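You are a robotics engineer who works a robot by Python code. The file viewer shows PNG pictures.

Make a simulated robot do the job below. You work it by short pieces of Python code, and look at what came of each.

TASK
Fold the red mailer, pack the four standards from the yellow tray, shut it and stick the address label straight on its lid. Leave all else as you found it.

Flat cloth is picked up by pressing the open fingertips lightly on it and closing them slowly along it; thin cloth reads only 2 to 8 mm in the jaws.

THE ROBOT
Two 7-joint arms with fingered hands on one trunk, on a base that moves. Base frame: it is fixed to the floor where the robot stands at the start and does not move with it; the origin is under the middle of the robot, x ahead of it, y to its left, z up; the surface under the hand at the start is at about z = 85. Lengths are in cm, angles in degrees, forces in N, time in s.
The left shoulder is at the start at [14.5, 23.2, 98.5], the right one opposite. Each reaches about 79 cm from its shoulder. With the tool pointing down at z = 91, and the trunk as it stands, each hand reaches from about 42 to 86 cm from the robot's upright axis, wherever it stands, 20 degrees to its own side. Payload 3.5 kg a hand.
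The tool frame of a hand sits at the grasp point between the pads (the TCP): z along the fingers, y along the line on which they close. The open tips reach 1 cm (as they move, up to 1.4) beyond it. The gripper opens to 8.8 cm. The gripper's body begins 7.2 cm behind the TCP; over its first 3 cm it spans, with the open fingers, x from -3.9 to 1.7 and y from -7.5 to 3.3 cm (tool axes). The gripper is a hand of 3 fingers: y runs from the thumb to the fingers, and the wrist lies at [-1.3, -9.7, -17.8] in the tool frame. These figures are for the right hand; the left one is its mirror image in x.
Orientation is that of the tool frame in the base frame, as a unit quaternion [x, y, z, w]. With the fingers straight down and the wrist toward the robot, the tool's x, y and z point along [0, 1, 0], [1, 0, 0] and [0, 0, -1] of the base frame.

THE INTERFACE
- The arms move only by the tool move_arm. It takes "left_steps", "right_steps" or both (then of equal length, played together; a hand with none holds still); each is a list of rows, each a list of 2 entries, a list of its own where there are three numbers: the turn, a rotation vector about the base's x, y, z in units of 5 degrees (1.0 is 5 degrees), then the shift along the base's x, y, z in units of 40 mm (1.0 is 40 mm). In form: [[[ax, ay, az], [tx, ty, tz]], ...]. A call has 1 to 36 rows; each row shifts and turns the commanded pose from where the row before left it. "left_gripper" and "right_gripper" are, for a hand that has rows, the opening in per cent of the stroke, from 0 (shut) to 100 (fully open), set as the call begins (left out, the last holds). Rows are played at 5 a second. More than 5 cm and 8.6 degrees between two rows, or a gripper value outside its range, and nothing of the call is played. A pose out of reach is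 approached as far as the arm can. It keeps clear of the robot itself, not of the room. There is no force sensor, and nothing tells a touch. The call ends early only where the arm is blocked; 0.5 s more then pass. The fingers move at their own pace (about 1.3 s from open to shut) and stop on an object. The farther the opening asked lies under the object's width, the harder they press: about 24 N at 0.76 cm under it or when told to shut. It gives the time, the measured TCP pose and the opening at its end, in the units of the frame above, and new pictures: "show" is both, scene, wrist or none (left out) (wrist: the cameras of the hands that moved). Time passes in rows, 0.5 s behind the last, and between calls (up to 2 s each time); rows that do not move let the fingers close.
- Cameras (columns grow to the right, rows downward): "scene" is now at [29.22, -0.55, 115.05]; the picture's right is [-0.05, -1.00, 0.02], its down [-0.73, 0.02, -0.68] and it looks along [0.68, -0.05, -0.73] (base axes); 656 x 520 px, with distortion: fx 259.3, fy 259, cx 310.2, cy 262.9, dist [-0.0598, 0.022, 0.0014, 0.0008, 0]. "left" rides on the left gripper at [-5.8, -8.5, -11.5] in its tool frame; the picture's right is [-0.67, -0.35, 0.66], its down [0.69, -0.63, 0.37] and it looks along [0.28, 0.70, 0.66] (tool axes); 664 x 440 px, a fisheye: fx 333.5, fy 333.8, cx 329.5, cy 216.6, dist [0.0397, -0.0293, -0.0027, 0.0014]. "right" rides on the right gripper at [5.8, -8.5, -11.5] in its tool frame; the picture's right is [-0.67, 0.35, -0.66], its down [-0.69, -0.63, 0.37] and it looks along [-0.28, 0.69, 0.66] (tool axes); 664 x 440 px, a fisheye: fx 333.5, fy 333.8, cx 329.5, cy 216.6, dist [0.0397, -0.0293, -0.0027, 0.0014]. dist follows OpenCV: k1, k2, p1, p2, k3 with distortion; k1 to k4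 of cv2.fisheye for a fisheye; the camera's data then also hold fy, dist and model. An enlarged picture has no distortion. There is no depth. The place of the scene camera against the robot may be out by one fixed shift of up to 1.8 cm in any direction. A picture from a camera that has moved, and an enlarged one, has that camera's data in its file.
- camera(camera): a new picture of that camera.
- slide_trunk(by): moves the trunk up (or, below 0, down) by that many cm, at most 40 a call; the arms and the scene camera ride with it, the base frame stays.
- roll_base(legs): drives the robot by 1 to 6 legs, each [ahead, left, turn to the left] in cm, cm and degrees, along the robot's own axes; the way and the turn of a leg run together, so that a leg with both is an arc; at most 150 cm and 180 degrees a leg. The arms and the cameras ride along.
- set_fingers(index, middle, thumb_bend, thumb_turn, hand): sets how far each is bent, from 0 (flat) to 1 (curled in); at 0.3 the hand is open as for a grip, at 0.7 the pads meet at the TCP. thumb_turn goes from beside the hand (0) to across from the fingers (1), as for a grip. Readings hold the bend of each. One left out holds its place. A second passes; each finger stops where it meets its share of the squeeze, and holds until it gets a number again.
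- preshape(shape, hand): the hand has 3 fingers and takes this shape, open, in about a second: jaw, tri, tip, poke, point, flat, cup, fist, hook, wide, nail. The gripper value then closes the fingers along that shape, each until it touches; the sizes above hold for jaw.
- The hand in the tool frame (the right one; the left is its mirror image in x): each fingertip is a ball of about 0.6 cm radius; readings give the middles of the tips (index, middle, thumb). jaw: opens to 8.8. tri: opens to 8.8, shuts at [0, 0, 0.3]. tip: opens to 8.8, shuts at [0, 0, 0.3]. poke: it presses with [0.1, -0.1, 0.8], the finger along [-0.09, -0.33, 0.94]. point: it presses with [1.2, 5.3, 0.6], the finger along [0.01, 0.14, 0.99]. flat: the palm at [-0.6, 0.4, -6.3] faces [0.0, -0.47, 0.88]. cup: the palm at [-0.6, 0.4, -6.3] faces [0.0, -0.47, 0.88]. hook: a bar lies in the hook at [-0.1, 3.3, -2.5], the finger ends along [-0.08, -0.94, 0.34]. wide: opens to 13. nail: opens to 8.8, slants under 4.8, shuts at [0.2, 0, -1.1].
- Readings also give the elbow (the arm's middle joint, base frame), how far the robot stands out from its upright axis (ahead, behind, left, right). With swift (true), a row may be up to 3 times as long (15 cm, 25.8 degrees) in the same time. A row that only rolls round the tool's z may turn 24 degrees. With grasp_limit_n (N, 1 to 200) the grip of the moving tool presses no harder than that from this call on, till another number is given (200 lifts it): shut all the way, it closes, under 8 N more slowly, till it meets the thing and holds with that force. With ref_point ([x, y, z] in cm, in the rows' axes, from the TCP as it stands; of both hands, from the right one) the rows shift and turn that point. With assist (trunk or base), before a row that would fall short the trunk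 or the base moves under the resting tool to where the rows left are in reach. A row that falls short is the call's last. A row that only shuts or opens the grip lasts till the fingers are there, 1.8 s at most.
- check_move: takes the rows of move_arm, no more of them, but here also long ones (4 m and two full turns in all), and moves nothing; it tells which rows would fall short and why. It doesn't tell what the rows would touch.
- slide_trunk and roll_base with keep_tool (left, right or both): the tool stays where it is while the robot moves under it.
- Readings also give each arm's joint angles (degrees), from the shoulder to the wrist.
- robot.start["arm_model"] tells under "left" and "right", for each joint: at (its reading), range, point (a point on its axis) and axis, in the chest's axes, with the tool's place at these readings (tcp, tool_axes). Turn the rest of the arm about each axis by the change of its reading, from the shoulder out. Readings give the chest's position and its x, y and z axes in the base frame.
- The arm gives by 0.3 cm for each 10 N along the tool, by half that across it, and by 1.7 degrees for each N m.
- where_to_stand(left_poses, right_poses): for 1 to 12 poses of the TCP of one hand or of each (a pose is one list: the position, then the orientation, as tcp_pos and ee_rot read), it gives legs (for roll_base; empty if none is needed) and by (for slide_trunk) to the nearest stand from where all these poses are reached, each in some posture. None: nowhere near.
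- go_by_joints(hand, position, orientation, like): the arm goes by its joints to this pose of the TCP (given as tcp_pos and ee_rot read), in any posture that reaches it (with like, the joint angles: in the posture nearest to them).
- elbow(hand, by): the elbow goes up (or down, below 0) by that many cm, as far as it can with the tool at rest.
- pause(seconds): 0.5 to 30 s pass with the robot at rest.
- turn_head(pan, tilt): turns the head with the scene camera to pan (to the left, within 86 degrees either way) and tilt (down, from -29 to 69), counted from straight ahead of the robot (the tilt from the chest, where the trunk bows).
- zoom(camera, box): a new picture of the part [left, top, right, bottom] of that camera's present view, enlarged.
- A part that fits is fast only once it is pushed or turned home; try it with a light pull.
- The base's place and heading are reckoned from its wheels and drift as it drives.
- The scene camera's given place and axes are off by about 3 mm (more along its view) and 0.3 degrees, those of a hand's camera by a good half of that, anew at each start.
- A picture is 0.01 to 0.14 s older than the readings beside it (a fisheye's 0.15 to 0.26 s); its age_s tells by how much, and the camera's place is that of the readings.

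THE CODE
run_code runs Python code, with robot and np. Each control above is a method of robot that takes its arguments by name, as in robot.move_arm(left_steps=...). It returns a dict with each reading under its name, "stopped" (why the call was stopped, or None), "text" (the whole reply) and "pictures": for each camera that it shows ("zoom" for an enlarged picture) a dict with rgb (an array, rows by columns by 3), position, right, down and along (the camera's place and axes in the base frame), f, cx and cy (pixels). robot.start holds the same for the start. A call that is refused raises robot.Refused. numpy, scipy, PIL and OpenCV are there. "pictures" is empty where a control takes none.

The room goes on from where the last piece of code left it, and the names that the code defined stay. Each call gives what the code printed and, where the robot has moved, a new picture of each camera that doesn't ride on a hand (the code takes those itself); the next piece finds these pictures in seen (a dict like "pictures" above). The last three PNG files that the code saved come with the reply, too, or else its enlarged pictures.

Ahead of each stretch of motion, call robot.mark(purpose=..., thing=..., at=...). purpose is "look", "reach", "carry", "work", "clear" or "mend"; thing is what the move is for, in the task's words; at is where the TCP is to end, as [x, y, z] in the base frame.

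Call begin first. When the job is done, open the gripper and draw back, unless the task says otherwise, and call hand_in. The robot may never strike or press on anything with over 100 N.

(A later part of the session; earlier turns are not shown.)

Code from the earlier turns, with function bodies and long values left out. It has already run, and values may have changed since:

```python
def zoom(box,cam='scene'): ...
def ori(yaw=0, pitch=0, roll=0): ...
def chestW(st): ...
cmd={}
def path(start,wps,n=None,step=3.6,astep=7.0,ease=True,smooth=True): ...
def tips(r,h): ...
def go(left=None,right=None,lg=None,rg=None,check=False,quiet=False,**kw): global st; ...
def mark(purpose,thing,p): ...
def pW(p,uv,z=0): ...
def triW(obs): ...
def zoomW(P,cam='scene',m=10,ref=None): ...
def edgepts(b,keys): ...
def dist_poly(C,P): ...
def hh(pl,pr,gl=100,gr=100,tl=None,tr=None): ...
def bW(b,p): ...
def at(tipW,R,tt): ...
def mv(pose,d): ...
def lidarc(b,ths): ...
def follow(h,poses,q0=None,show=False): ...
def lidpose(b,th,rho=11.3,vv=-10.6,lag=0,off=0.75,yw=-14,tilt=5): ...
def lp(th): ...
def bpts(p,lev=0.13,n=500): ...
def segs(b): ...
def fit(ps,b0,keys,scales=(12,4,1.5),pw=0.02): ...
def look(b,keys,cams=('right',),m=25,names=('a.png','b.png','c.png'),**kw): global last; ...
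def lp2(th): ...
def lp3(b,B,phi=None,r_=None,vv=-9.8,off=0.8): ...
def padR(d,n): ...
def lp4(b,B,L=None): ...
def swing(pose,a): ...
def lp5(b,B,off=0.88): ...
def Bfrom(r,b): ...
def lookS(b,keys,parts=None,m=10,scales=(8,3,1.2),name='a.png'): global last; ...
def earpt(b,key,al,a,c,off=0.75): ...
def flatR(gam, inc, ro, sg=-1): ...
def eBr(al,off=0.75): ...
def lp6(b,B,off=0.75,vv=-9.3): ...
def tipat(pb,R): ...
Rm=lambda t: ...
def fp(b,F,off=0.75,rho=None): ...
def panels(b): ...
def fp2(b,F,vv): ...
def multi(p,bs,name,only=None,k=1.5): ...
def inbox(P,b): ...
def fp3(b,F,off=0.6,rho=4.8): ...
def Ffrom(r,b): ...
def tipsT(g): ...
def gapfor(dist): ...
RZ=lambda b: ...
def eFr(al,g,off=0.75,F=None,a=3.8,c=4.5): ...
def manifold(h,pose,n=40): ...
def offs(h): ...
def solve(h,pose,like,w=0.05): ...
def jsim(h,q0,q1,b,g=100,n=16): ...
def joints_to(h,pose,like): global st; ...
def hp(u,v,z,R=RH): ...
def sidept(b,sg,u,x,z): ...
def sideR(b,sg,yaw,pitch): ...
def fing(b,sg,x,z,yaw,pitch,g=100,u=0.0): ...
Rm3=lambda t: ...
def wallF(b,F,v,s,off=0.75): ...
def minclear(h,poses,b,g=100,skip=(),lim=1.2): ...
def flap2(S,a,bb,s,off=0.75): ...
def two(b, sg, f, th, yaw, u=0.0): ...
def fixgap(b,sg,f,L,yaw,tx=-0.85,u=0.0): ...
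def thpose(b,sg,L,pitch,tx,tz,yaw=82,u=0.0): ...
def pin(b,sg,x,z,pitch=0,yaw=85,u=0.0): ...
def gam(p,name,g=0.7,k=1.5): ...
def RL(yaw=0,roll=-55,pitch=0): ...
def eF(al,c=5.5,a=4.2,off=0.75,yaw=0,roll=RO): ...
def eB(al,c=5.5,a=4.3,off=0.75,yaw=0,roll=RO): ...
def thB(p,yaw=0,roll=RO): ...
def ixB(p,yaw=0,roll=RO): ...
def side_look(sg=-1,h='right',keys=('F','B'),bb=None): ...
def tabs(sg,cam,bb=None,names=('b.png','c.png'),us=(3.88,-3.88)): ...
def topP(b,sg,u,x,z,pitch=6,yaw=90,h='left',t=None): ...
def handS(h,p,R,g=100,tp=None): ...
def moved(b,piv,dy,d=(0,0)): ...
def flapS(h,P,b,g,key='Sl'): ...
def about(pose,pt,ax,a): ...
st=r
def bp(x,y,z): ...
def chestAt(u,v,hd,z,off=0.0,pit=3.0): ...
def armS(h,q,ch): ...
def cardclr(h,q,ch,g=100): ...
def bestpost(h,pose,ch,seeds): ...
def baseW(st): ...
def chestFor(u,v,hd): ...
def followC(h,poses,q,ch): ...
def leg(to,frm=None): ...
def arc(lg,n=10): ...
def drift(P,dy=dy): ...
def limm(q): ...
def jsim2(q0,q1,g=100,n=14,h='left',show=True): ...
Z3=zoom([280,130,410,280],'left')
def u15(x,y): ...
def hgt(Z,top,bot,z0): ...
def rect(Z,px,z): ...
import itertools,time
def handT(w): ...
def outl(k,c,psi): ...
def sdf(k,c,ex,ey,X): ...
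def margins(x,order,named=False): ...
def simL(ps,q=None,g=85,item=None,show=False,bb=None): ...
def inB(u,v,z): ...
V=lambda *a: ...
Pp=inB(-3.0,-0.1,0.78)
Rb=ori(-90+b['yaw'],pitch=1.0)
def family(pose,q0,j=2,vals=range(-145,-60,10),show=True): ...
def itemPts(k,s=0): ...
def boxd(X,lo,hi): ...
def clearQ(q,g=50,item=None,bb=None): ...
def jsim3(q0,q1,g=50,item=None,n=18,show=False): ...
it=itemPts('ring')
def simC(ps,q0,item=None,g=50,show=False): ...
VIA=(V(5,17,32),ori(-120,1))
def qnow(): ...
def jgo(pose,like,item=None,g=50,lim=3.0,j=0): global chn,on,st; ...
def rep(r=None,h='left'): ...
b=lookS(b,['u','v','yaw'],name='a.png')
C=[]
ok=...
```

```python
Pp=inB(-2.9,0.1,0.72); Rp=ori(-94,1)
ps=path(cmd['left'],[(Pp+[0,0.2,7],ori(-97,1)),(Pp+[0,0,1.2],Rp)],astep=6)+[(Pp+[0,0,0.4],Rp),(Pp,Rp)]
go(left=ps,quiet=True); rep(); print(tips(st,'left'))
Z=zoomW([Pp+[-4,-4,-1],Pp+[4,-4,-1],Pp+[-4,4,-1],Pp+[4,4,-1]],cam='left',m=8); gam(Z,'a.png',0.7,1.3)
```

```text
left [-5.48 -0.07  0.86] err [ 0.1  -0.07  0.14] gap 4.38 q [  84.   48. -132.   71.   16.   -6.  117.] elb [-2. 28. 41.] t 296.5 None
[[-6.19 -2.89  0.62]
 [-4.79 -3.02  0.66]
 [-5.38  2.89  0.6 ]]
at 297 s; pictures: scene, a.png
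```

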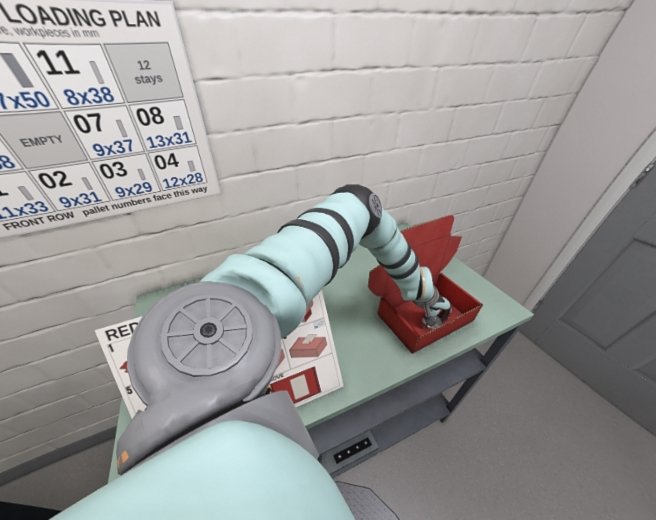

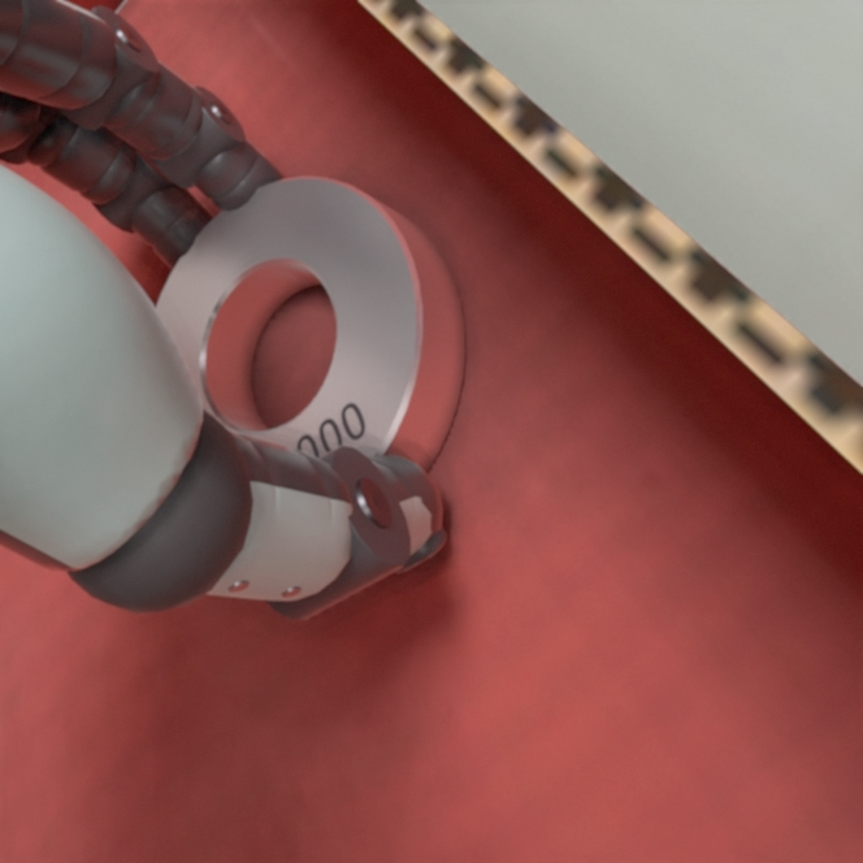

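```python
chn=chestW(st); on=offs('left')
S0=V(22.75,54.8,0); RS=ori(-102.2,1)
up=path(cmd['left'],[(Pp+[0,0.2,7],ori(-98,1)),(V(-7,2.5,15),ori(-115,1)),(V(-4,10,26),ori(-122,1)),VIA]); 
w,qv=simC(up,qnow(),None,g=68,show=True); print(w)
for z in (10,14):
  for q1 in (20,40,60):
    q2,e=family((S0+[0,0,z],RS),[q1,115,-100,85,25,70,10],j=0,vals=(q1,),show=False)[0]
    print(z,q2.round(),round(e,2),jsim3(qv,q2,g=70), simC(path((S0+[0,0,z],RS),[(S0+[0,0,.8],RS)]),q2,g=70))
```

```text
0 [-6.  0.  3.] [  87.   50. -134.   74.   17.   -6.  117.] {'card': 10.0, 'disp': 18.8, 'low': 1.7, '-e': -0.0}
1 [-6.  0.  6.] [  94.   52. -138.   78.   16.   -4.  117.] {'card': 11.7, 'disp': 20.6, 'low': 5.2, '-e': -0.0}
2 [-6.  0.  9.] [  99.   55. -140.   81.   14.    1.  114.] {'card': 13.0, 'disp': 22.3, 'low': 8.4, '-e': -0.0}
3 [-7.  1. 12.] [ 104.   57. -142.   85.   10.    6.  110.] {'card': 14.1, 'box': 3.3, 'disp': 23.9, 'low': 11.4, '-e': -0.0}
4 [-7.  3. 15.] [ 108.   61. -143.   88.    6.   12.  106.] {'card': 15.1, 'box': 4.3, 'disp': 25.3, 'low': 14.2, '-e': -0.0}
5 [-7.  4. 18.] [ 114.   65. -145.   92.   -5.   15.  113.] {'card': 15.8, 'box': 5.0, 'disp': 24.9, 'low': 17.2, '-e': -0.0}
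6 [-6.  6. 21.] [ 119.   71. -145.   97.  -21.   19.  123.] {'card': 16.4, 'box': 5.6, 'disp': 24.4, 'low': 20.3, '-e': -0.0}
7 [-5.  8. 24.] [ 124.   78. -145.  100.  -34.   25.  128.] {'card': 16.9, 'box': 7.6, 'disp': 24.0, 'low': 23.1, '-e': -0.0}
8 [-4. 10. 26.] [ 128.   84. -145.  102.  -42.   31.  130.] {'card': 16.6, 'box': 7.2, 'disp': 23.8, 'low': 25.4, '-e': -0.0}
9 [-2. 12. 28.] [ 132.   91. -145.  103.  -51.   38.  132.] {'card': 16.3, 'box': 7.2, 'disp': 23.6, 'low': 27.4, '-e': -0.0}
10 [ 0. 14. 30.] [ 136.   98. -145.  103.  -58.   46.  131.] {'card': 14.2, 'box': 5.9, 'disp': 23.3, 'low': 29.1, '-e': -0.0}
11 [ 3. 16. 31.] [ 140.  104. -145.  101.  -64.   55.  127.] {'card': 12.4, 'box': 5.1, 'disp': 23.2, 'low': 30.5, '-e': -0.0}
12 [ 5. 17. 32.] [ 142.  107. -144.   99.  -66.   60.  124.] {'card': 11.8, 'box': 5.5, 'disp': 23.2, 'low': 31.1, '-e': -0.0}
{'dq': 16, 'card': 10.0, 'disp': 18.8, 'low': 1.7, '-e': -0.0, 'box': 3.3}
10 [  20.  114. -114.   80.   26.   73.   12.] 0.0 {'card': 4.0, 'box': 4.1, 'disp': 1.0, 'low': 8.4, '-tilt': -23.1} ({'dq': 6, 'card': 6.2, 'disp': 11.1, 'low': -0.1, '-e': -0.0}, array([  14.85,   96.93, -115.55,   68.3 ,   36.61,   73.98,    5.76]))
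10 [  40.  114. -132.   79.   23.   72.   14.] 0.0 {'card': 4.2, 'box': 4.1, 'disp': 1.0, 'low': 8.4, '-tilt': -22.0} ({'dq': 7, 'card': 6.1, 'disp': 11.1, 'low': -0.1, '-e': -0.0}, array([  27.43,   94.59, -133.8 ,   67.75,   41.31,   78.56,    1.9 ]))
10 [  58.  118. -145.   80.   17.   66.   20.] 0.49 {'card': 4.5, 'box': 4.3, 'disp': 1.1, 'low': 8.8, '-tilt': -19.0} ({'dq': 10, 'card': 6.0, 'disp': 11.1, 'low': -0.1, '-e': -0.0}, array([  32.83,   92.74, -142.74,   67.43,   44.13,   81.5 ,   -0.27]))
14 [  20.  120. -112.   83.   21.   74.   16.] 0.0 {'card': 3.7, 'box': 4.5, 'disp': 3.1, 'low': 11.2, '-tilt': -23.0} ({'dq': 6, 'card': 6.2, 'box': 37.1, 'disp': 11.1, 'low': -0.1, '-e': -0.0}, array([  14.3 ,   96.99, -114.81,   68.32,   36.44,   73.82,    5.91]))
14 [  40.  122. -126.   82.   14.   70.   21.] 0.0 {'card': 4.1, 'box': 4.6, 'disp': 3.2, 'low': 11.4, '-tilt': -20.5} ({'dq': 8, 'card': 6.1, 'box': 37.1, 'disp': 11.1, 'low': -0.1, '-e': -0.0}, array([  26.57,   94.82, -132.47,   67.79,   40.93,   78.17,    2.21]))
14 [  60.  126. -138.   81.    4.   67.   29.] 0.0 {'card': 4.9, 'box': 4.9, 'disp': 3.5, 'low': 11.7, '-tilt': -17.1} ({'dq': 16, 'card': 6.0, 'box': 37.1, 'disp': 11.1, 'low': -0.1, '-e': -0.0}, array([  32.76,   92.77, -142.61,   67.44,   44.08,   81.45,   -0.24]))
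at 297 s; pictures: none, as the robot has not moved
```

```python
mark('clear','ring gauge standard',VIA[0])
up=[cmd['left']]+path(cmd['left'],[(Pp+[0,0.2,7],ori(-98,1)),(V(-7,2.5,15),ori(-115,1)),(V(-4,10,26),ori(-122,1)),VIA],step=4.0)
go(left=up,check=True)
go(left=[cmd['left']],lg=68,quiet=True); rep()
assert st['left_finger_gap']>5.4
go(left=up[1:],quiet=True); rep(); chn=chestW(st); on=offs('left')
b=lookS(b,['u','v','yaw'],name='a.png')
mark('reach','glass scale standard',S0+[0,0,.8])
jgo((S0+[0,0,15],RS),[22,120,-112,83,21,74,16],g=68,lim=3.0)
P_a2=robot.camera(camera='left')['pictures']['left']; gam(P_a2,'b.png',0.8,1.5)
```

```text
14 rows: every row is in reach
left fingertips at the last pose, as now bent (base frame): [[58.3, 8.0, 117.3], [59.0, 6.8, 117.3], [63.1, 11.1, 117.2]]
   left [-5.63 -0.09  0.66] err [-0.06 -0.09 -0.06] gap 6.2 q [  84.   48. -132.   71.   16.   -6.  117.] elb [-2. 28. 41.] t 298.0 None
   left [ 4.98 16.97 32.02] err [-0.02 -0.03  0.02] gap 6.21 q [ 140.  107. -143.   99.  -66.   59.  125.] elb [ 8. 54. 53.] t 302.0 None
fit {'u': -2.69, 'v': -0.04, 'yaw': 1.44} med px 0.87
plan [  22.  122. -113.   84.   19.   73.   18.] 0.0 {'card': 3.6, 'box': 4.8, 'disp': 3.6, 'low': 11.9, '-tilt': -22.6}
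   left [22.64 54.69 14.92] err [-0.11 -0.11 -0.08] gap 6.21 q [  20.  122. -111.   84.   20.   73.   17.] elb [ 7. 60. 54.] t 305.9 None
at 306 s; pictures: scene, a.png, b.png
```

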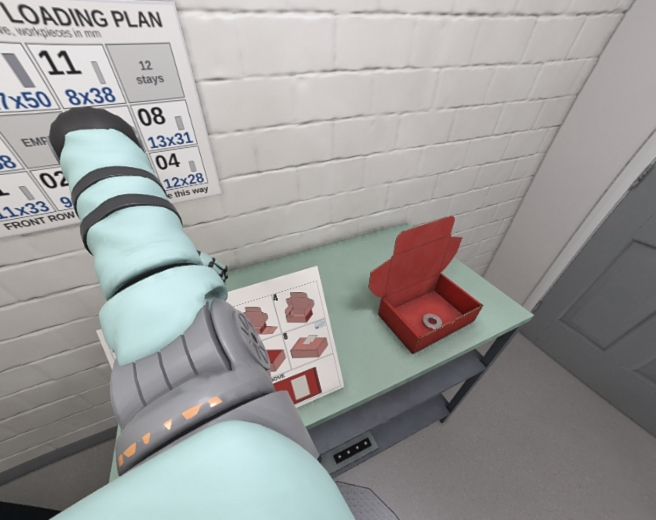

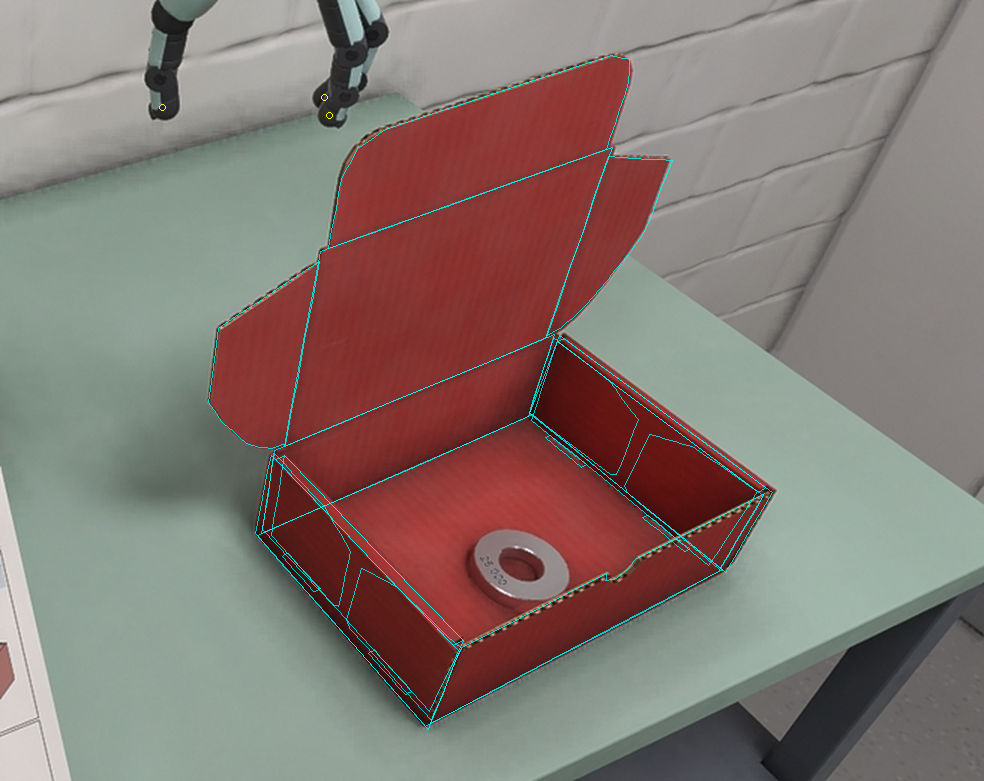

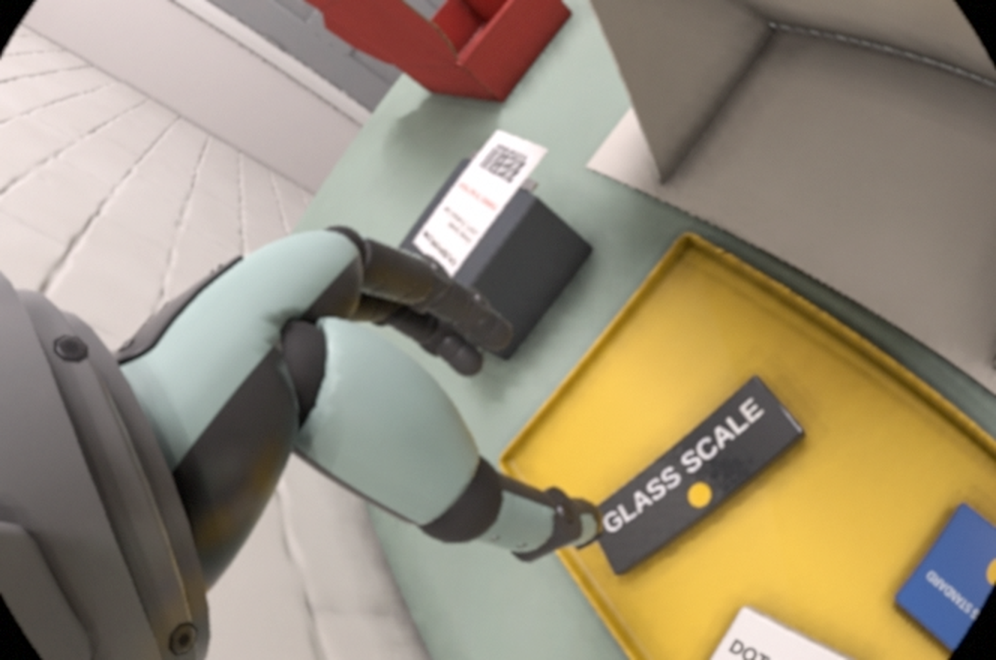

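```python
Z5=zoomW([[15,50,0],[30,50,0],[15,59.5,0],[30,57,0]],cam='left',m=5,ref=P_a2); gam(Z5,'a.png',0.7,1.5)
Z6=zoom([255,70,410,245],'left'); gam(Z6,'b.png',0.8,1.5)
```

```text
at 306 s; pictures: a.png, b.png
```

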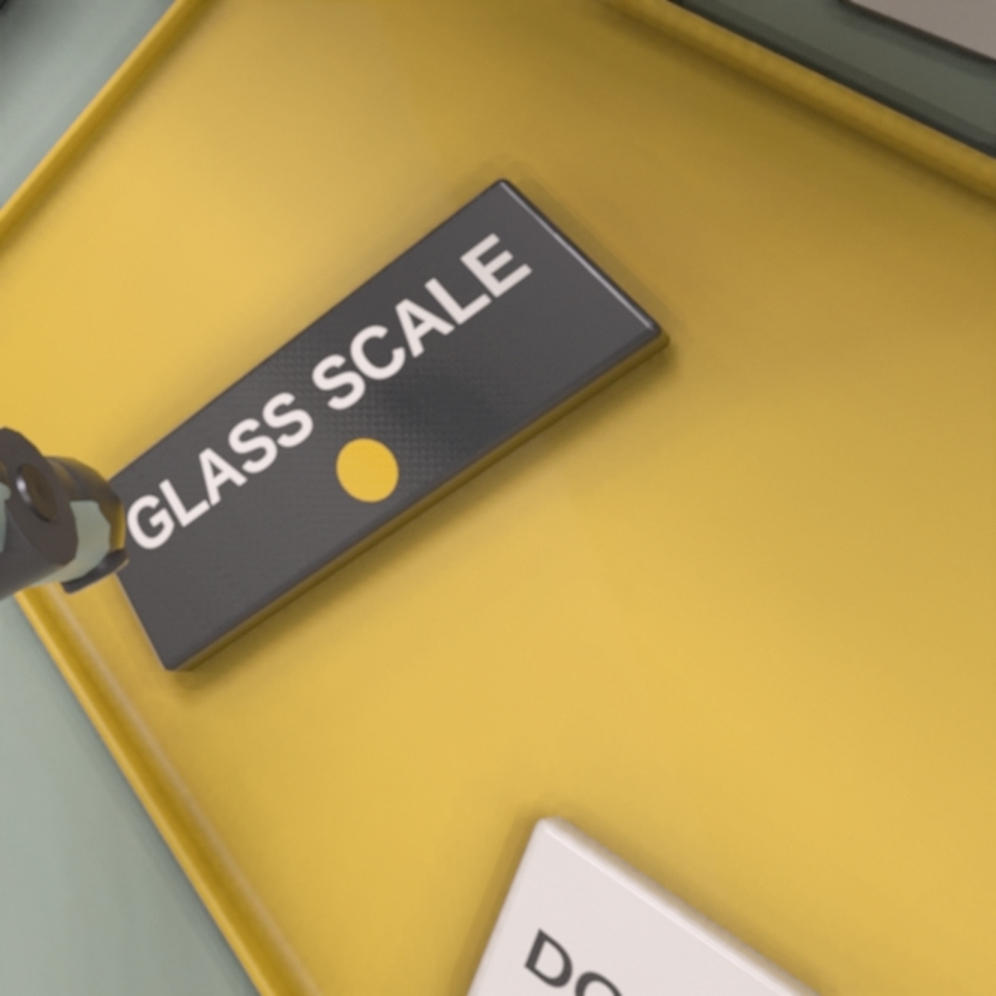

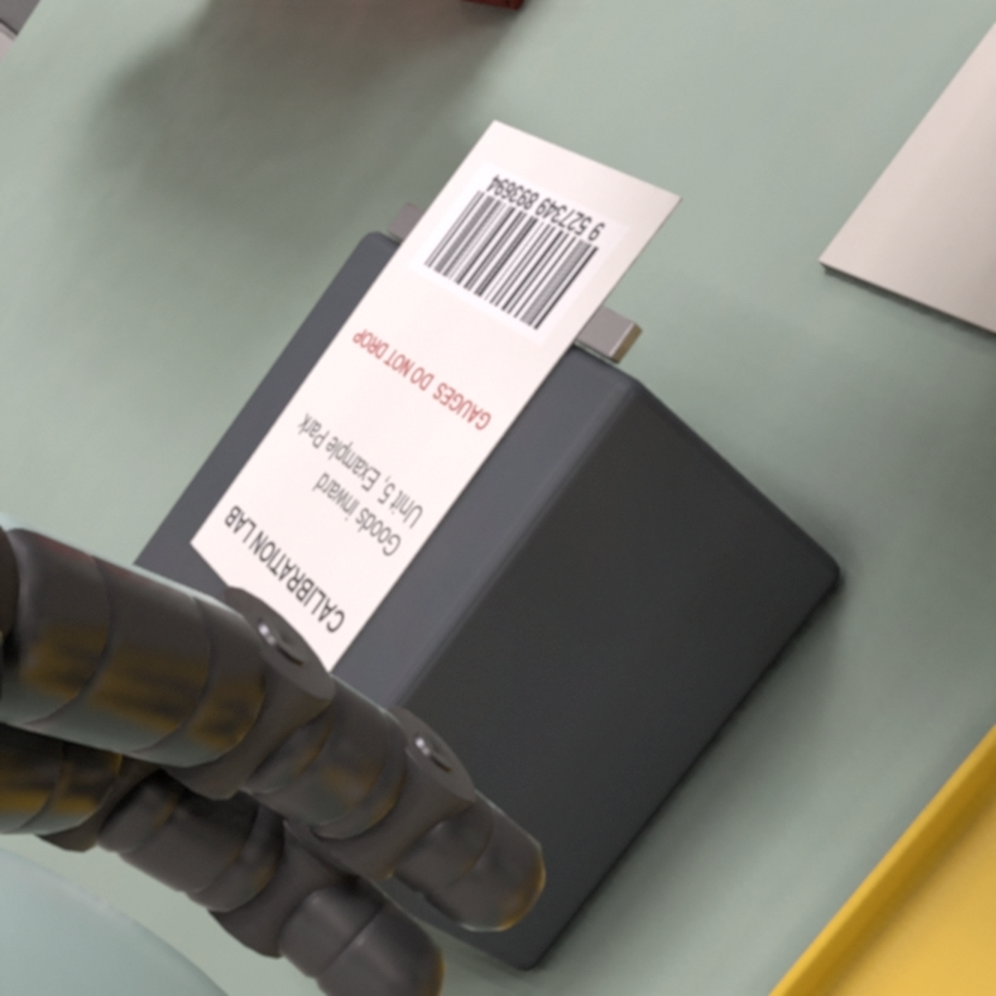

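```python
Q=np.array([pW(Z5,u15(*q),0.8) for q in [(502,178),(663,329),(170,671)]]); print(Q, (Q[0]+Q[2])/2, np.degrees(np.arctan2(*(Q[2]-Q[1])[[1,0]])))
print('label',[triW([(Z3,u15(*a_)),(Z6,u15(*b_))]) for a_,b_ in (((430,96),(495,120)),((641,179),(683,196)),((335,664),(331,672)))])
print('peel bar',triW([(Z3,u15(613,302)),(Z6,u15(636,326))]),'foot',triW([(Z3,u15(748,197)),(Z6,u15(820,260))]))
itS=itemPts('scale')
PS=inB(0.35,-5.3,0.78); RSb=ori(-90+b['yaw'],1)
ps=path((S0+[0,0,.8],RS),[(S0+[0,0,16],RS)]); w,q0=simC(path(cmd['left'],[(S0+[0,0,.8],RS)])+ps,qnow(),None); print(w,q0.round())
for P,yaw in (((5,17,32),-120),((6,18,32),-110),((7,18,33),-115)):
  for q1v in (90,125):
    via=(V(*P),ori(yaw,1)); q1,e=family(via,[q1v,108,-q1v,100,-69,63,126],j=0,vals=(q1v,),show=False)[0]
    ps=path(via,[(V(-4,10,28),ori(-120,1)),(V(-6.5,1,18),ori(-110,1)),(PS+[-0.5,0.5,10],ori(-92,1)),(PS+[0,0,5],RSb),(PS,RSb)])
    print(P,q1.round(),jsim3(q0,q1,item=itS),simC(ps,q1,itS,show=(P==(5,17,32) and q1v==125)))
```

```text
[[16.09 54.09  0.8 ]
 [16.96 58.12  0.8 ]
 [29.13 55.37  0.8 ]] [22.61 54.73  0.8 ] -12.704847654708873
label [(array([11.13, 28.75,  7.36]), [0.02, 0.02]), (array([11.34, 36.07,  7.22]), [0.02, 0.02]), (array([22.57, 35.23,  6.94]), [0.18, 0.18])]
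peel bar (array([13.79, 36.98,  7.03]), [0.0, 0.0]) foot (array([ 9.03, 32.02,  0.45]), [0.02, 0.02])
{'dq': 6, 'card': 6.5, 'box': 37.5, 'disp': 11.6, 'low': -0.1, '-e': -0.0} [  17.  123. -108.   84.   19.   74.   18.]
(5, 17, 32) [ 90. 108. -90. 100. -68.  62. 126.] {'card': -0.5, 'box': 5.7, 'disp': 3.4, 'low': 11.8, '-tilt': -21.3} ({'dq': 24, 'card': 9.5, 'box': 0.9, 'disp': 19.1, 'low': -0.3, '-e': -0.0}, array([  77.51,   40.  , -127.96,   44.7 ,  -35.61,   10.96,  164.61]))
0 [ 3. 16. 32.] [ 125.  105. -127.  101.  -67.   57.  129.] {'card': 13.1, 'box': 4.4, 'disp': 23.7, 'low': 30.6, '-e': -0.0}
1 [ 0. 14. 31.] [ 123.  100. -127.  104.  -66.   50.  136.] {'card': 15.3, 'box': 2.4, 'disp': 24.5, 'low': 29.7, '-e': -0.0}
2 [-3. 12. 29.] [ 121.   95. -127.  104.  -65.   44.  142.] {'card': 17.7, 'box': 2.0, 'disp': 25.2, 'low': 28.4, '-e': -0.0}
3 [-4. 10. 28.] [ 117.   89. -126.  102.  -62.   39.  145.] {'card': 18.2, 'box': 2.4, 'disp': 25.8, 'low': 26.8, '-e': -0.0}
4 [-5.  8. 26.] [ 114.   84. -127.  100.  -62.   33.  151.] {'card': 17.8, 'box': 3.3, 'disp': 26.0, 'low': 24.7, '-e': -0.0}
5 [-6.  5. 23.] [ 110.   77. -127.   96.  -61.   27.  156.] {'card': 17.0, 'box': 4.1, 'disp': 26.3, 'low': 22.1, '-e': -0.0}
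6 [-6.  3. 20.] [ 106.   71. -127.   91.  -59.   22.  160.] {'card': 16.2, 'box': 4.6, 'disp': 26.8, 'low': 19.2, '-e': -0.0}
7 [-6.  1. 18.] [ 102.   65. -127.   85.  -58.   18.  165.] {'card': 15.7, 'box': 4.6, 'disp': 27.5, 'low': 16.5, '-e': -0.0}
8 [-5. -2. 15.] [  99.   60. -129.   77.  -56.   16.  170.] {'card': 15.2, 'box': 3.4, 'disp': 27.4, 'low': 14.1, '-e': -0.0}
9 [-3. -4. 13.] [  96.   54. -131.   68.  -48.   14.  170.] {'card': 14.7, 'box': 1.7, 'disp': 26.2, 'low': 11.6, '-e': -0.0}
10 [-3. -5. 10.] [  93.   48. -136.   62.  -38.   11.  170.] {'card': 14.0, 'box': 0.9, 'disp': 24.6, 'low': 8.6, '-e': -0.0}
11 [-2. -5.  6.] [  88.   44. -136.   56.  -35.   10.  170.] {'card': 12.4, 'disp': 22.5, 'low': 5.0, '-e': -0.0}
12 [-2. -5.  3.] [  81.   42. -131.   49.  -35.   10.  167.] {'card': 10.5, 'disp': 20.2, 'low': 1.5, '-e': -0.0}
13 [-2. -5.  1.] [  78.   40. -128.   45.  -36.   11.  165.] {'card': 9.5, 'disp': 19.1, 'low': -0.3, '-e': -0.0}
(5, 17, 32) [ 125.  107. -127.   99.  -67.   60.  125.] {'card': -0.5, 'box': 5.7, 'disp': 2.5, 'low': 11.0, '-tilt': -22.4} ({'dq': 9, 'card': 9.5, 'box': 0.9, 'disp': 19.1, 'low': -0.3, '-e': -0.0}, array([  77.51,   40.  , -127.96,   44.7 ,  -35.61,   10.96,  164.61]))
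(6, 18, 32) [ 90. 112. -90. 104. -74.  58. 140.] {'card': -0.5, 'box': 6.5, 'disp': 3.3, 'low': 11.8, '-tilt': -22.5} ({'dq': 19, 'card': 9.5, 'box': 1.5, 'disp': 19.1, 'low': -0.3, '-e': -0.0}, array([  77.53,   39.98, -128.03,   44.7 ,  -35.41,   10.94,  164.48]))
(6, 18, 32) [ 125.  112. -125.  104.  -77.   59.  140.] {'card': -0.4, 'box': 6.5, 'disp': 2.8, 'low': 11.3, '-tilt': -23.9} ({'dq': 9, 'card': 9.5, 'box': 1.5, 'disp': 19.1, 'low': -0.3, '-e': -0.0}, array([  77.53,   39.98, -128.03,   44.7 ,  -35.41,   10.94,  164.48]))
(7, 18, 33) [ 90. 111. -89. 100. -70.  63. 129.] {'card': -0.5, 'box': 7.3, 'disp': 3.9, 'low': 12.3, '-tilt': -20.9} ({'dq': 22, 'card': 9.5, 'box': 1.6, 'disp': 19.1, 'low': -0.3, '-e': -0.0}, array([  77.52,   39.99, -127.99,   44.7 ,  -35.51,   10.95,  164.54]))
(7, 18, 33) [ 125.  111. -124.   99.  -72.   63.  129.] {'card': -0.4, 'box': 7.1, 'disp': 3.3, 'low': 11.7, '-tilt': -22.3} ({'dq': 9, 'card': 9.5, 'box': 1.6, 'disp': 19.1, 'low': -0.3, '-e': -0.0}, array([  77.52,   39.99, -127.99,   44.7 ,  -35.51,   10.95,  164.54]))
at 306 s; pictures: none, as the robot has not moved
```

```python
S0=V(22.65,54.75,0); RS=ori(-102.5,1); GS=(S0+[-0.1,0,0.78],RS)
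w,qg=simC(path(cmd['left'],[GS]),qnow()); res=[]
for LP,ly in (((22,52,24),-115),((22,46,26),-120),((21,40,27),-120),((22,50,29),-125)):
    w0,q0=simC(path(GS,[(S0+[0,0,6],RS),(V(*LP),ori(ly,1))]),qg,None)
    for P,yaw in (((5,17,32),-120),((3,15,33),-122),((7,19,32),-122)):
        via=(V(*P),ori(yaw,1)); q1,e=family(via,[138,108,-140,100,-69,63,126],j=0,vals=(138,),show=False)[0]
        print(LP,q0.round(),P,q1.round(),jsim3(q0,q1,item=itS))
via=VIA; q1,e=family(via,[138,108,-140,100,-69,63,126],j=0,vals=(138,),show=False)[0]
ps=path(via,[(V(-5,10,29),ori(-120,1)),(V(-6.5,1,18),ori(-110,1)),(PS+[-0.8,0.5,10],ori(-91,1)),(PS+[0,0,5],RSb),(PS,RSb)]); print(simC(ps,q1,itS,show=True)); print(minclear('left',ps,b,52,skip=('base',),lim=2))
```

```text
(22, 52, 24) [ 16. 132. -97.  84.   0.  84.  21.] (5, 17, 32) [ 138.  106. -141.   99.  -66.   59.  124.] {'card': -0.5, 'box': 5.7, 'disp': 6.1, 'low': 14.8, '-tilt': -19.8}
(22, 52, 24) [ 16. 132. -97.  84.   0.  84.  21.] (3, 15, 33) [ 138.  101. -142.   97.  -60.   57.  124.] {'card': -0.5, 'box': 3.5, 'disp': 5.3, 'low': 14.1, '-tilt': -20.8}
(22, 52, 24) [ 16. 132. -97.  84.   0.  84.  21.] (7, 19, 32) [ 138.  111. -140.   97.  -68.   66.  117.] {'card': -0.5, 'box': 7.5, 'disp': 7.3, 'low': 16.1, '-tilt': -18.6}
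(22, 46, 26) [ 16. 132. -84.  83.  -7.  83.  32.] (5, 17, 32) [ 138.  106. -141.   99.  -66.   59.  124.] {'card': -0.4, 'box': 5.7, 'disp': 8.8, 'low': 17.6, '-tilt': -16.3}
(22, 46, 26) [ 16. 132. -84.  83.  -7.  83.  32.] (3, 15, 33) [ 138.  101. -142.   97.  -60.   57.  124.] {'card': -0.1, 'box': 3.6, 'disp': 8.0, 'low': 16.8, '-tilt': -17.4}
(22, 46, 26) [ 16. 132. -84.  83.  -7.  83.  32.] (7, 19, 32) [ 138.  111. -140.   97.  -68.   66.  117.] {'card': -0.5, 'box': 7.5, 'disp': 10.1, 'low': 18.9, '-tilt': -15.0}
(21, 40, 27) [ 15. 132. -72.  85. -10.  77.  44.] (5, 17, 32) [ 138.  106. -141.   99.  -66.   59.  124.] {'card': -0.1, 'box': 5.7, 'disp': 11.1, 'low': 19.9, '-tilt': -13.9}
(21, 40, 27) [ 15. 132. -72.  85. -10.  77.  44.] (3, 15, 33) [ 138.  101. -142.   97.  -60.   57.  124.] {'card': 0.2, 'box': 3.6, 'disp': 10.3, 'low': 19.1, '-tilt': -15.5}
(21, 40, 27) [ 15. 132. -72.  85. -10.  77.  44.] (7, 19, 32) [ 138.  111. -140.   97.  -68.   66.  117.] {'card': -0.2, 'box': 7.5, 'disp': 12.4, 'low': 21.2, '-tilt': -12.6}
(22, 50, 29) [ 16. 135. -89.  79. -12.  96.  20.] (5, 17, 32) [ 138.  106. -141.   99.  -66.   59.  124.] {'card': -0.5, 'box': 5.7, 'disp': 8.4, 'low': 17.2, '-tilt': -17.8}
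(22, 50, 29) [ 16. 135. -89.  79. -12.  96.  20.] (3, 15, 33) [ 138.  101. -142.   97.  -60.   57.  124.] {'card': -0.5, 'box': 3.7, 'disp': 7.7, 'low': 16.5, '-tilt': -18.7}
(22, 50, 29) [ 16. 135. -89.  79. -12.  96.  20.] (7, 19, 32) [ 138.  111. -140.   97.  -68.   66.  117.] {'card': -0.5, 'box': 7.5, 'disp': 9.7, 'low': 18.5, '-tilt': -16.6}
0 [ 3. 16. 32.] [ 138.  104. -141.  101.  -65.   56.  128.] {'card': 13.2, 'box': 4.6, 'disp': 24.0, 'low': 30.9, '-e': -0.0}
1 [-0. 14. 31.] [ 135.   99. -141.  104.  -63.   48.  136.] {'card': 15.4, 'box': 3.1, 'disp': 25.1, 'low': 30.3, '-e': -0.0}
2 [-3. 12. 30.] [ 132.   93. -139.  105.  -60.   42.  141.] {'card': 17.8, 'box': 3.2, 'disp': 25.9, 'low': 29.4, '-e': -0.0}
3 [-5. 11. 29.] [ 128.   88. -137.  104.  -57.   37.  143.] {'card': 19.3, 'box': 3.4, 'disp': 26.7, 'low': 28.3, '-e': -0.0}
4 [-5.  8. 28.] [ 124.   83. -136.  101.  -55.   32.  146.] {'card': 19.5, 'box': 3.8, 'disp': 26.9, 'low': 26.7, '-e': -0.0}
5 [-6.  6. 25.] [ 119.   78. -135.   98.  -53.   27.  150.] {'card': 18.6, 'box': 4.2, 'disp': 26.8, 'low': 24.3, '-e': -0.0}
6 [-6.  4. 22.] [ 113.   73. -134.   94.  -51.   22.  153.] {'card': 17.6, 'box': 4.5, 'disp': 26.8, 'low': 21.3, '-e': -0.0}
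7 [-6.  2. 19.] [ 108.   67. -132.   89.  -49.   18.  155.] {'card': 16.6, 'box': 4.7, 'disp': 27.1, 'low': 18.4, '-e': -0.0}
8 [-6. -0. 17.] [ 105.   62. -133.   83.  -47.   15.  160.] {'card': 16.2, 'box': 4.5, 'disp': 27.6, 'low': 15.8, '-e': -0.0}
9 [-5. -2. 15.] [ 101.   56. -135.   75.  -44.   13.  165.] {'card': 15.8, 'box': 3.3, 'disp': 27.3, 'low': 13.5, '-e': -0.0}
10 [-3. -4. 12.] [  97.   51. -136.   67.  -41.   12.  170.] {'card': 15.2, 'box': 1.8, 'disp': 26.2, 'low': 11.1, '-e': -0.0}
11 [-3. -5.  9.] [  93.   47. -138.   61.  -35.   10.  170.] {'card': 14.2, 'disp': 24.5, 'low': 8.2, '-e': -0.0}
12 [-2. -5.  6.] [  87.   44. -136.   55.  -34.    9.  170.] {'card': 12.4, 'disp': 22.3, 'low': 4.8, '-e': -0.0}
13 [-2. -5.  2.] [  81.   42. -131.   49.  -35.   10.  167.] {'card': 10.4, 'disp': 20.2, 'low': 1.4, '-e': -0.0}
14 [-2. -5.  1.] [  78.   40. -128.   45.  -35.   11.  164.] {'card': 9.5, 'disp': 19.1, 'low': -0.3, '-e': -0.0}
({'dq': 8, 'card': 9.5, 'box': 1.8, 'disp': 19.1, 'low': -0.3, '-e': -0.0}, array([  77.57,   39.96, -128.15,   44.7 ,  -35.07,   10.91,  164.25]))
{'wrist/T': (1.73, 12), 'idx/eFr': (1.15, 14), 'idx/eBr': (1.29, 14), 'mid/eBr': (1.13, 13), 'idx/Sr': (1.51, 13), 'mid/Sr': (1.49, 13), 'idx/ar': (1.16, 12), 'mid/ar': (1.13, 12), 'idx/br': (0.86, 13), 'idxtip/br': (1.97, 12), 'mid/br': (0.84, 13), 'midtip/br': (1.93, 12), 'wrist/L': (1.62, 14), 'mid/eFr': (1.84, 14), 'midtip/table': (0.28, 14), 'thtip/table': (0.3, 14), 'idx/table': (0.73, 14), 'idxtip/table': (0.32, 14), 'mid/table': (0.69, 14), 'th/table': (0.96, 14)}
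at 306 s; pictures: none, as the robot has not moved
```

```python
res=[]
for P,yaw in (((5,17,32),-122),((0,14,32),-125),((-5,12,30),-125),((8,20,32),-130)):
    via=(V(*P),ori(yaw,1))
    ps=path(GS,[(S0+[0,0,6],RS),(V(22,47,20),ori(-115,1)),(V(16,30,29),ori(-125,1)),via]); w0,q0=simC(ps,qg,itS); print(P,q0.round(),w0)
    for H,hy,q3 in (((-8,2,16),-118,-140),((-8,5,22),-120,-138),((-6,9,28),-122,-138)):
        q1,e=family((V(*H),ori(hy,1)),[110,65,q3,90,-25,20,125],vals=(q3,),show=False)[0]
        print('    ',H,q1.round(),jsim3(q0,q1,item=itS))
```

```text
(5, 17, 32) [-19. 134.  -3.  93. -19.  51.  98.] {'dq': 11, 'card': 3.9, 'disp': 9.9, 'low': 1.5, '-e': -0.0, 'box': 5.6}
     (-8, 2, 16) [ 107.   60. -140.   86.   -5.   15.  113.] {'card': 3.2, 'box': -0.8, 'disp': 11.4, 'low': 9.5, '-tilt': -28.1}
     (-8, 5, 22) [ 116.   71. -138.   95.  -35.   21.  135.] {'card': 5.8, 'box': -0.6, 'disp': 13.4, 'low': 15.4, '-tilt': -23.1}
     (-6, 9, 28) [ 126.   83. -138.  102.  -50.   33.  139.] {'card': 8.1, 'box': 0.2, 'disp': 16.4, 'low': 21.4, '-tilt': -19.0}
(0, 14, 32) [-27. 139.   7.  94. -15.  47. 100.] {'dq': 11, 'card': 4.0, 'disp': 9.9, 'low': 1.5, '-e': -0.0, 'box': 3.5}
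     (-8, 2, 16) [ 107.   60. -140.   86.   -5.   15.  113.] {'card': 3.5, 'box': -1.0, 'disp': 12.4, 'low': 9.8, '-tilt': -28.9}
     (-8, 5, 22) [ 116.   71. -138.   95.  -35.   21.  135.] {'card': 6.7, 'box': -0.7, 'disp': 14.5, 'low': 15.9, '-tilt': -24.0}
     (-6, 9, 28) [ 126.   83. -138.  102.  -50.   33.  139.] {'card': 10.0, 'box': -0.5, 'disp': 17.6, 'low': 22.2, '-tilt': -19.9}
(-5, 12, 30) [-33. 144.  14.  98. -11.  37. 106.] {'dq': 11, 'card': 3.6, 'disp': 9.9, 'low': 1.5, '-e': -0.0, 'box': 2.0}
     (-8, 2, 16) [ 107.   60. -140.   86.   -5.   15.  113.] {'card': 3.2, 'box': -0.9, 'disp': 12.6, 'low': 9.9, '-tilt': -29.1}
     (-8, 5, 22) [ 116.   71. -138.   95.  -35.   21.  135.] {'card': 7.3, 'box': -0.6, 'disp': 15.3, 'low': 16.2, '-tilt': -24.9}
     (-6, 9, 28) [ 126.   83. -138.  102.  -50.   33.  139.] {'card': 10.6, 'box': -0.4, 'disp': 18.4, 'low': 22.6, '-tilt': -21.1}
(8, 20, 32) [-14. 128.  -6.  89. -28.  64.  86.] {'dq': 14, 'card': 4.0, 'disp': 9.9, 'low': 1.5, '-e': -0.0, 'box': 8.5}
     (-8, 2, 16) [ 107.   60. -140.   86.   -5.   15.  113.] {'card': 2.6, 'box': -0.7, 'disp': 11.2, 'low': 9.6, '-tilt': -26.9}
     (-8, 5, 22) [ 116.   71. -138.   95.  -35.   21.  135.] {'card': 5.1, 'box': -0.2, 'disp': 13.1, 'low': 15.2, '-tilt': -21.0}
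     (-6, 9, 28) [ 126.   83. -138.  102.  -50.   33.  139.] {'card': 5.7, 'box': -0.5, 'disp': 15.8, 'low': 21.0, '-tilt': -16.5}
at 306 s; pictures: none, as the robot has not moved
```

```python
def route(G,P,Rb_,ymid=-122,itemlift=6):
    return path(G,[(G[0]+[0,0,itemlift],G[1]),(V(22,47,21),ori(-115,1)),(V(16,29,30),ori(ymid,1)),(V(4,17,32),ori(ymid,1)),(V(-5.5,9,28),ori(-118,1)),(V(-6.5,1,18),ori(-108,1)),(P+[-0.8,0.5,10],Rb_),(P+[0,0,5],Rb_),(P,Rb_)])
ps=route(GS,PS,RSb); print(simC(ps,qg,itS,show=True))
```

```text
0 [23. 55.  3.] [  15.  100. -114.   72.   35.   73.    7.] {'card': 7.4, 'disp': 11.5, 'low': 1.5, '-e': -0.0}
1 [23. 55.  6.] [  17.  107. -114.   76.   31.   72.    9.] {'card': 9.1, 'disp': 11.5, 'low': 4.9, '-e': -0.0}
2 [23. 54.  9.] [  18.  112. -112.   79.   25.   72.   12.] {'card': 10.0, 'disp': 11.6, 'low': 8.2, '-e': -0.0}
3 [22. 53. 13.] [  19.  118. -108.   82.   18.   72.   16.] {'card': 9.8, 'box': 36.0, 'disp': 10.9, 'low': 11.6, '-e': -0.0}
4 [22. 51. 16.] [  19.  123. -102.   84.   11.   72.   21.] {'card': 10.4, 'box': 34.2, 'disp': 10.5, 'low': 14.8, '-e': -0.0}
5 [22. 49. 19.] [ 18. 126. -96.  85.   5.  73.  27.] {'card': 10.8, 'box': 32.3, 'disp': 10.9, 'low': 17.7, '-e': -0.0}
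6 [22. 47. 21.] [ 18. 128. -90.  85.   1.  74.  31.] {'card': 9.5, 'box': 30.7, 'disp': 11.9, 'low': 20.0, '-e': -0.0}
7 [22. 45. 23.] [ 17. 130. -84.  86.  -2.  74.  36.] {'card': 8.5, 'box': 28.8, 'disp': 13.3, 'low': 22.0, '-e': -0.0}
8 [21. 42. 25.] [ 16. 132. -78.  87.  -5.  73.  42.] {'card': 7.4, 'box': 26.5, 'disp': 15.0, 'low': 23.8, '-e': -0.0}
9 [20. 39. 26.] [ 15. 132. -71.  88.  -8.  72.  49.] {'card': 6.6, 'box': 24.0, 'disp': 16.7, 'low': 25.5, '-e': -0.0}
10 [19. 35. 28.] [ 13. 132. -63.  88. -10.  70.  55.] {'card': 5.8, 'box': 21.6, 'disp': 18.1, 'low': 26.9, '-e': -0.0}
11 [18. 32. 29.] [ 11. 132. -55.  89. -13.  69.  62.] {'card': 5.3, 'box': 19.4, 'disp': 19.3, 'low': 28.1, '-e': -0.0}
12 [16. 29. 30.] [  8. 131. -46.  88. -16.  67.  68.] {'card': 4.8, 'box': 17.3, 'disp': 20.1, 'low': 28.9, '-e': -0.0}
13 [14. 27. 31.] [  4. 130. -38.  89. -18.  65.  74.] {'card': 5.0, 'box': 15.5, 'disp': 20.7, 'low': 29.5, '-e': -0.0}
14 [12. 24. 31.] [  0. 131. -30.  91. -19.  61.  81.] {'card': 5.1, 'box': 12.9, 'disp': 21.3, 'low': 30.1, '-e': -0.0}
15 [10. 22. 32.] [ -5. 132. -22.  93. -18.  57.  86.] {'card': 6.4, 'box': 10.1, 'disp': 21.8, 'low': 30.5, '-e': -0.0}
16 [ 7. 19. 32.] [-12. 135. -14.  95. -16.  53.  91.] {'card': 8.9, 'box': 7.8, 'disp': 22.5, 'low': 30.8, '-e': -0.0}
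17 [ 4. 17. 32.] [-18. 138.  -6.  95. -13.  49.  94.] {'card': 11.7, 'box': 5.5, 'disp': 23.5, 'low': 31.0, '-e': -0.0}
18 [ 1. 15. 32.] [-23. 141.  -0.  97.  -9.  44.  98.] {'card': 14.4, 'box': 3.5, 'disp': 24.5, 'low': 30.6, '-e': -0.0}
19 [-2. 13. 31.] [-28. 145.   5.  98.  -5.  38. 102.] {'card': 16.9, 'box': 2.8, 'disp': 25.5, 'low': 29.7, '-e': -0.0}
20 [-4. 11. 29.] [-36. 145.  15.  98. -11.  33. 114.] {'card': 19.1, 'box': 3.0, 'disp': 26.2, 'low': 28.3, '-e': -0.0}
21 [-6.  9. 28.] [-44. 145.  26.  95. -20.  30. 124.] {'card': 19.8, 'box': 3.9, 'disp': 26.8, 'low': 26.8, '-e': -0.0}
22 [-6.  7. 26.] [-56. 145.  37.  90. -33.  28. 137.] {'card': 18.9, 'box': 4.2, 'disp': 26.8, 'low': 24.6, '-e': -0.0}
23 [-6.  5. 23.] [-64. 145.  45.  89. -45.  23. 150.] {'card': 17.1, 'box': 4.4, 'disp': 26.2, 'low': 22.1, '-e': -1.1}
24 [-6.  5. 22.] [-64. 145.  42.  93. -52.  14. 163.] {'card': 15.5, 'box': 4.2, 'disp': 25.0, 'low': 20.4, '-e': -4.0}
25 [-5.  5. 21.] [-64. 145.  39.  94. -53.   8. 170.] {'card': 14.2, 'box': 3.5, 'disp': 24.0, 'low': 19.6, '-e': -6.9}
26 [-4.  5. 20.] [-64. 145.  37.  94. -46.   4. 170.] {'card': 13.1, 'box': 1.9, 'disp': 22.8, 'low': 19.0, '-e': -10.0}
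27 [-2.  5. 20.] [-64. 145.  36.  96.  49.  -9.  87.] {'card': 12.7, 'box': 0.8, 'disp': 21.5, 'low': 18.6, '-e': -12.6}
28 [-2.  6. 19.] [-64. 145.  34.  97.  38. -11. 101.] {'card': 11.7, 'box': -0.1, 'disp': 19.9, 'low': 17.6, '-e': -14.9}
29 [-1.  7. 18.] [-64. 145.  32.  98.  23. -11. 115.] {'card': 10.3, 'box': -0.5, 'disp': 18.3, 'low': 16.5, '-e': -17.4}
30 [-1.  8. 17.] [-64. 145.  30. 100.  14. -12. 126.] {'card': 9.1, 'box': -0.3, 'disp': 16.8, 'low': 15.4, '-e': -19.8}
31 [-1.  9. 16.] [-64. 145.  29. 100.  10. -12. 130.] {'card': 8.6, 'box': -0.2, 'disp': 16.1, 'low': 14.9, '-e': -21.1}
({'dq': 95, 'card': 4.8, 'disp': 10.5, 'low': 1.5, '-e': -21.1, 'box': -0.5}, array([-64.  , 145.  ,  29.01, 100.28,   9.7 , -12.01, 129.71]))
at 306 s; pictures: none, as the robot has not moved
```

```python
res=[]; t0=time.time()
starts=[]
for LP,ly in (((22.6,54,17),-105),((23,52,20),-125),((23,45,22),-125)):
    w0,q0=simC(path(GS,[(S0+[0,0,6],RS),(V(*LP),ori(ly,1))]),qg,None); starts.append((LP,ly,q0))
for P in ((14,24,30),(18,26,29),(13,20,31),(17,21,30),(20,32,27)):
  for yaw in (-118,-132):
    for q1v in (105,135):
        via=(V(*P),ori(yaw,1)); q1,e=family(via,[q1v,112,-q1v,90,-65,70,110],j=0,vals=(q1v,),show=False)[0]
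        if e>0.1: continue
        for LP,ly,q0 in starts:
            w=jsim3(q0,q1,item=itS,n=14); res.append((min(w['card'],w['box'],w['disp']),LP,ly,P,yaw,q1.round().astype(int).tolist(),w))
for r in sorted([r for r in res if r[-1]['-tilt']>-14.5],key=lambda x:-x[0])[:12]: print(r)
print(time.time()-t0)
```

```text
(7.3, (23, 45, 22), -125, (20, 32, 27), -132, [135, 124, -141, 74, -74, 95, 69], {'card': 7.3, 'box': 19.6, 'disp': 12.3, 'low': 21.0, '-tilt': -4.7})
(7.2, (23, 45, 22), -125, (20, 32, 27), -132, [105, 119, -122, 76, -59, 88, 66], {'card': 7.2, 'box': 19.6, 'disp': 12.3, 'low': 21.0, '-tilt': -4.5})
(7.1, (23, 52, 20), -125, (20, 32, 27), -132, [105, 119, -122, 76, -59, 88, 66], {'card': 7.1, 'box': 19.6, 'disp': 10.5, 'low': 18.6, '-tilt': -6.7})
(7.1, (23, 52, 20), -125, (20, 32, 27), -132, [135, 124, -141, 74, -74, 95, 69], {'card': 7.1, 'box': 19.6, 'disp': 11.3, 'low': 19.0, '-tilt': -7.2})
(6.9, (23, 45, 22), -125, (20, 32, 27), -118, [105, 125, -119, 84, -61, 77, 85], {'card': 6.9, 'box': 19.7, 'disp': 12.3, 'low': 21.0, '-tilt': -3.5})
(6.9, (23, 45, 22), -125, (20, 32, 27), -118, [135, 131, -134, 82, -82, 87, 89], {'card': 6.9, 'box': 19.7, 'disp': 12.3, 'low': 21.0, '-tilt': -3.2})
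(6.8, (23, 52, 20), -125, (20, 32, 27), -118, [105, 125, -119, 84, -61, 77, 85], {'card': 6.8, 'box': 19.7, 'disp': 10.6, 'low': 18.7, '-tilt': -6.4})
(6.8, (23, 52, 20), -125, (20, 32, 27), -118, [135, 131, -134, 82, -82, 87, 89], {'card': 6.8, 'box': 19.7, 'disp': 11.9, 'low': 19.0, '-tilt': -6.7})
(6.4, (22.6, 54, 17), -105, (20, 32, 27), -132, [105, 119, -122, 76, -59, 88, 66], {'card': 6.4, 'box': 19.6, 'disp': 8.4, 'low': 15.7, '-tilt': -10.8})
(6.2, (22.6, 54, 17), -105, (20, 32, 27), -132, [135, 124, -141, 74, -74, 95, 69], {'card': 6.2, 'box': 19.6, 'disp': 9.2, 'low': 16.0, '-tilt': -11.9})
(6.0, (22.6, 54, 17), -105, (20, 32, 27), -118, [105, 125, -119, 84, -61, 77, 85], {'card': 6.0, 'box': 19.7, 'disp': 8.5, 'low': 15.8, '-tilt': -10.3})
(5.8, (23, 45, 22), -125, (18, 26, 29), -132, [105, 112, -119, 75, -57, 85, 73], {'card': 5.8, 'box': 16.1, 'disp': 11.6, 'low': 20.4, '-tilt': -6.4})
15.617034912109375
at 306 s; pictures: none, as the robot has not moved
```

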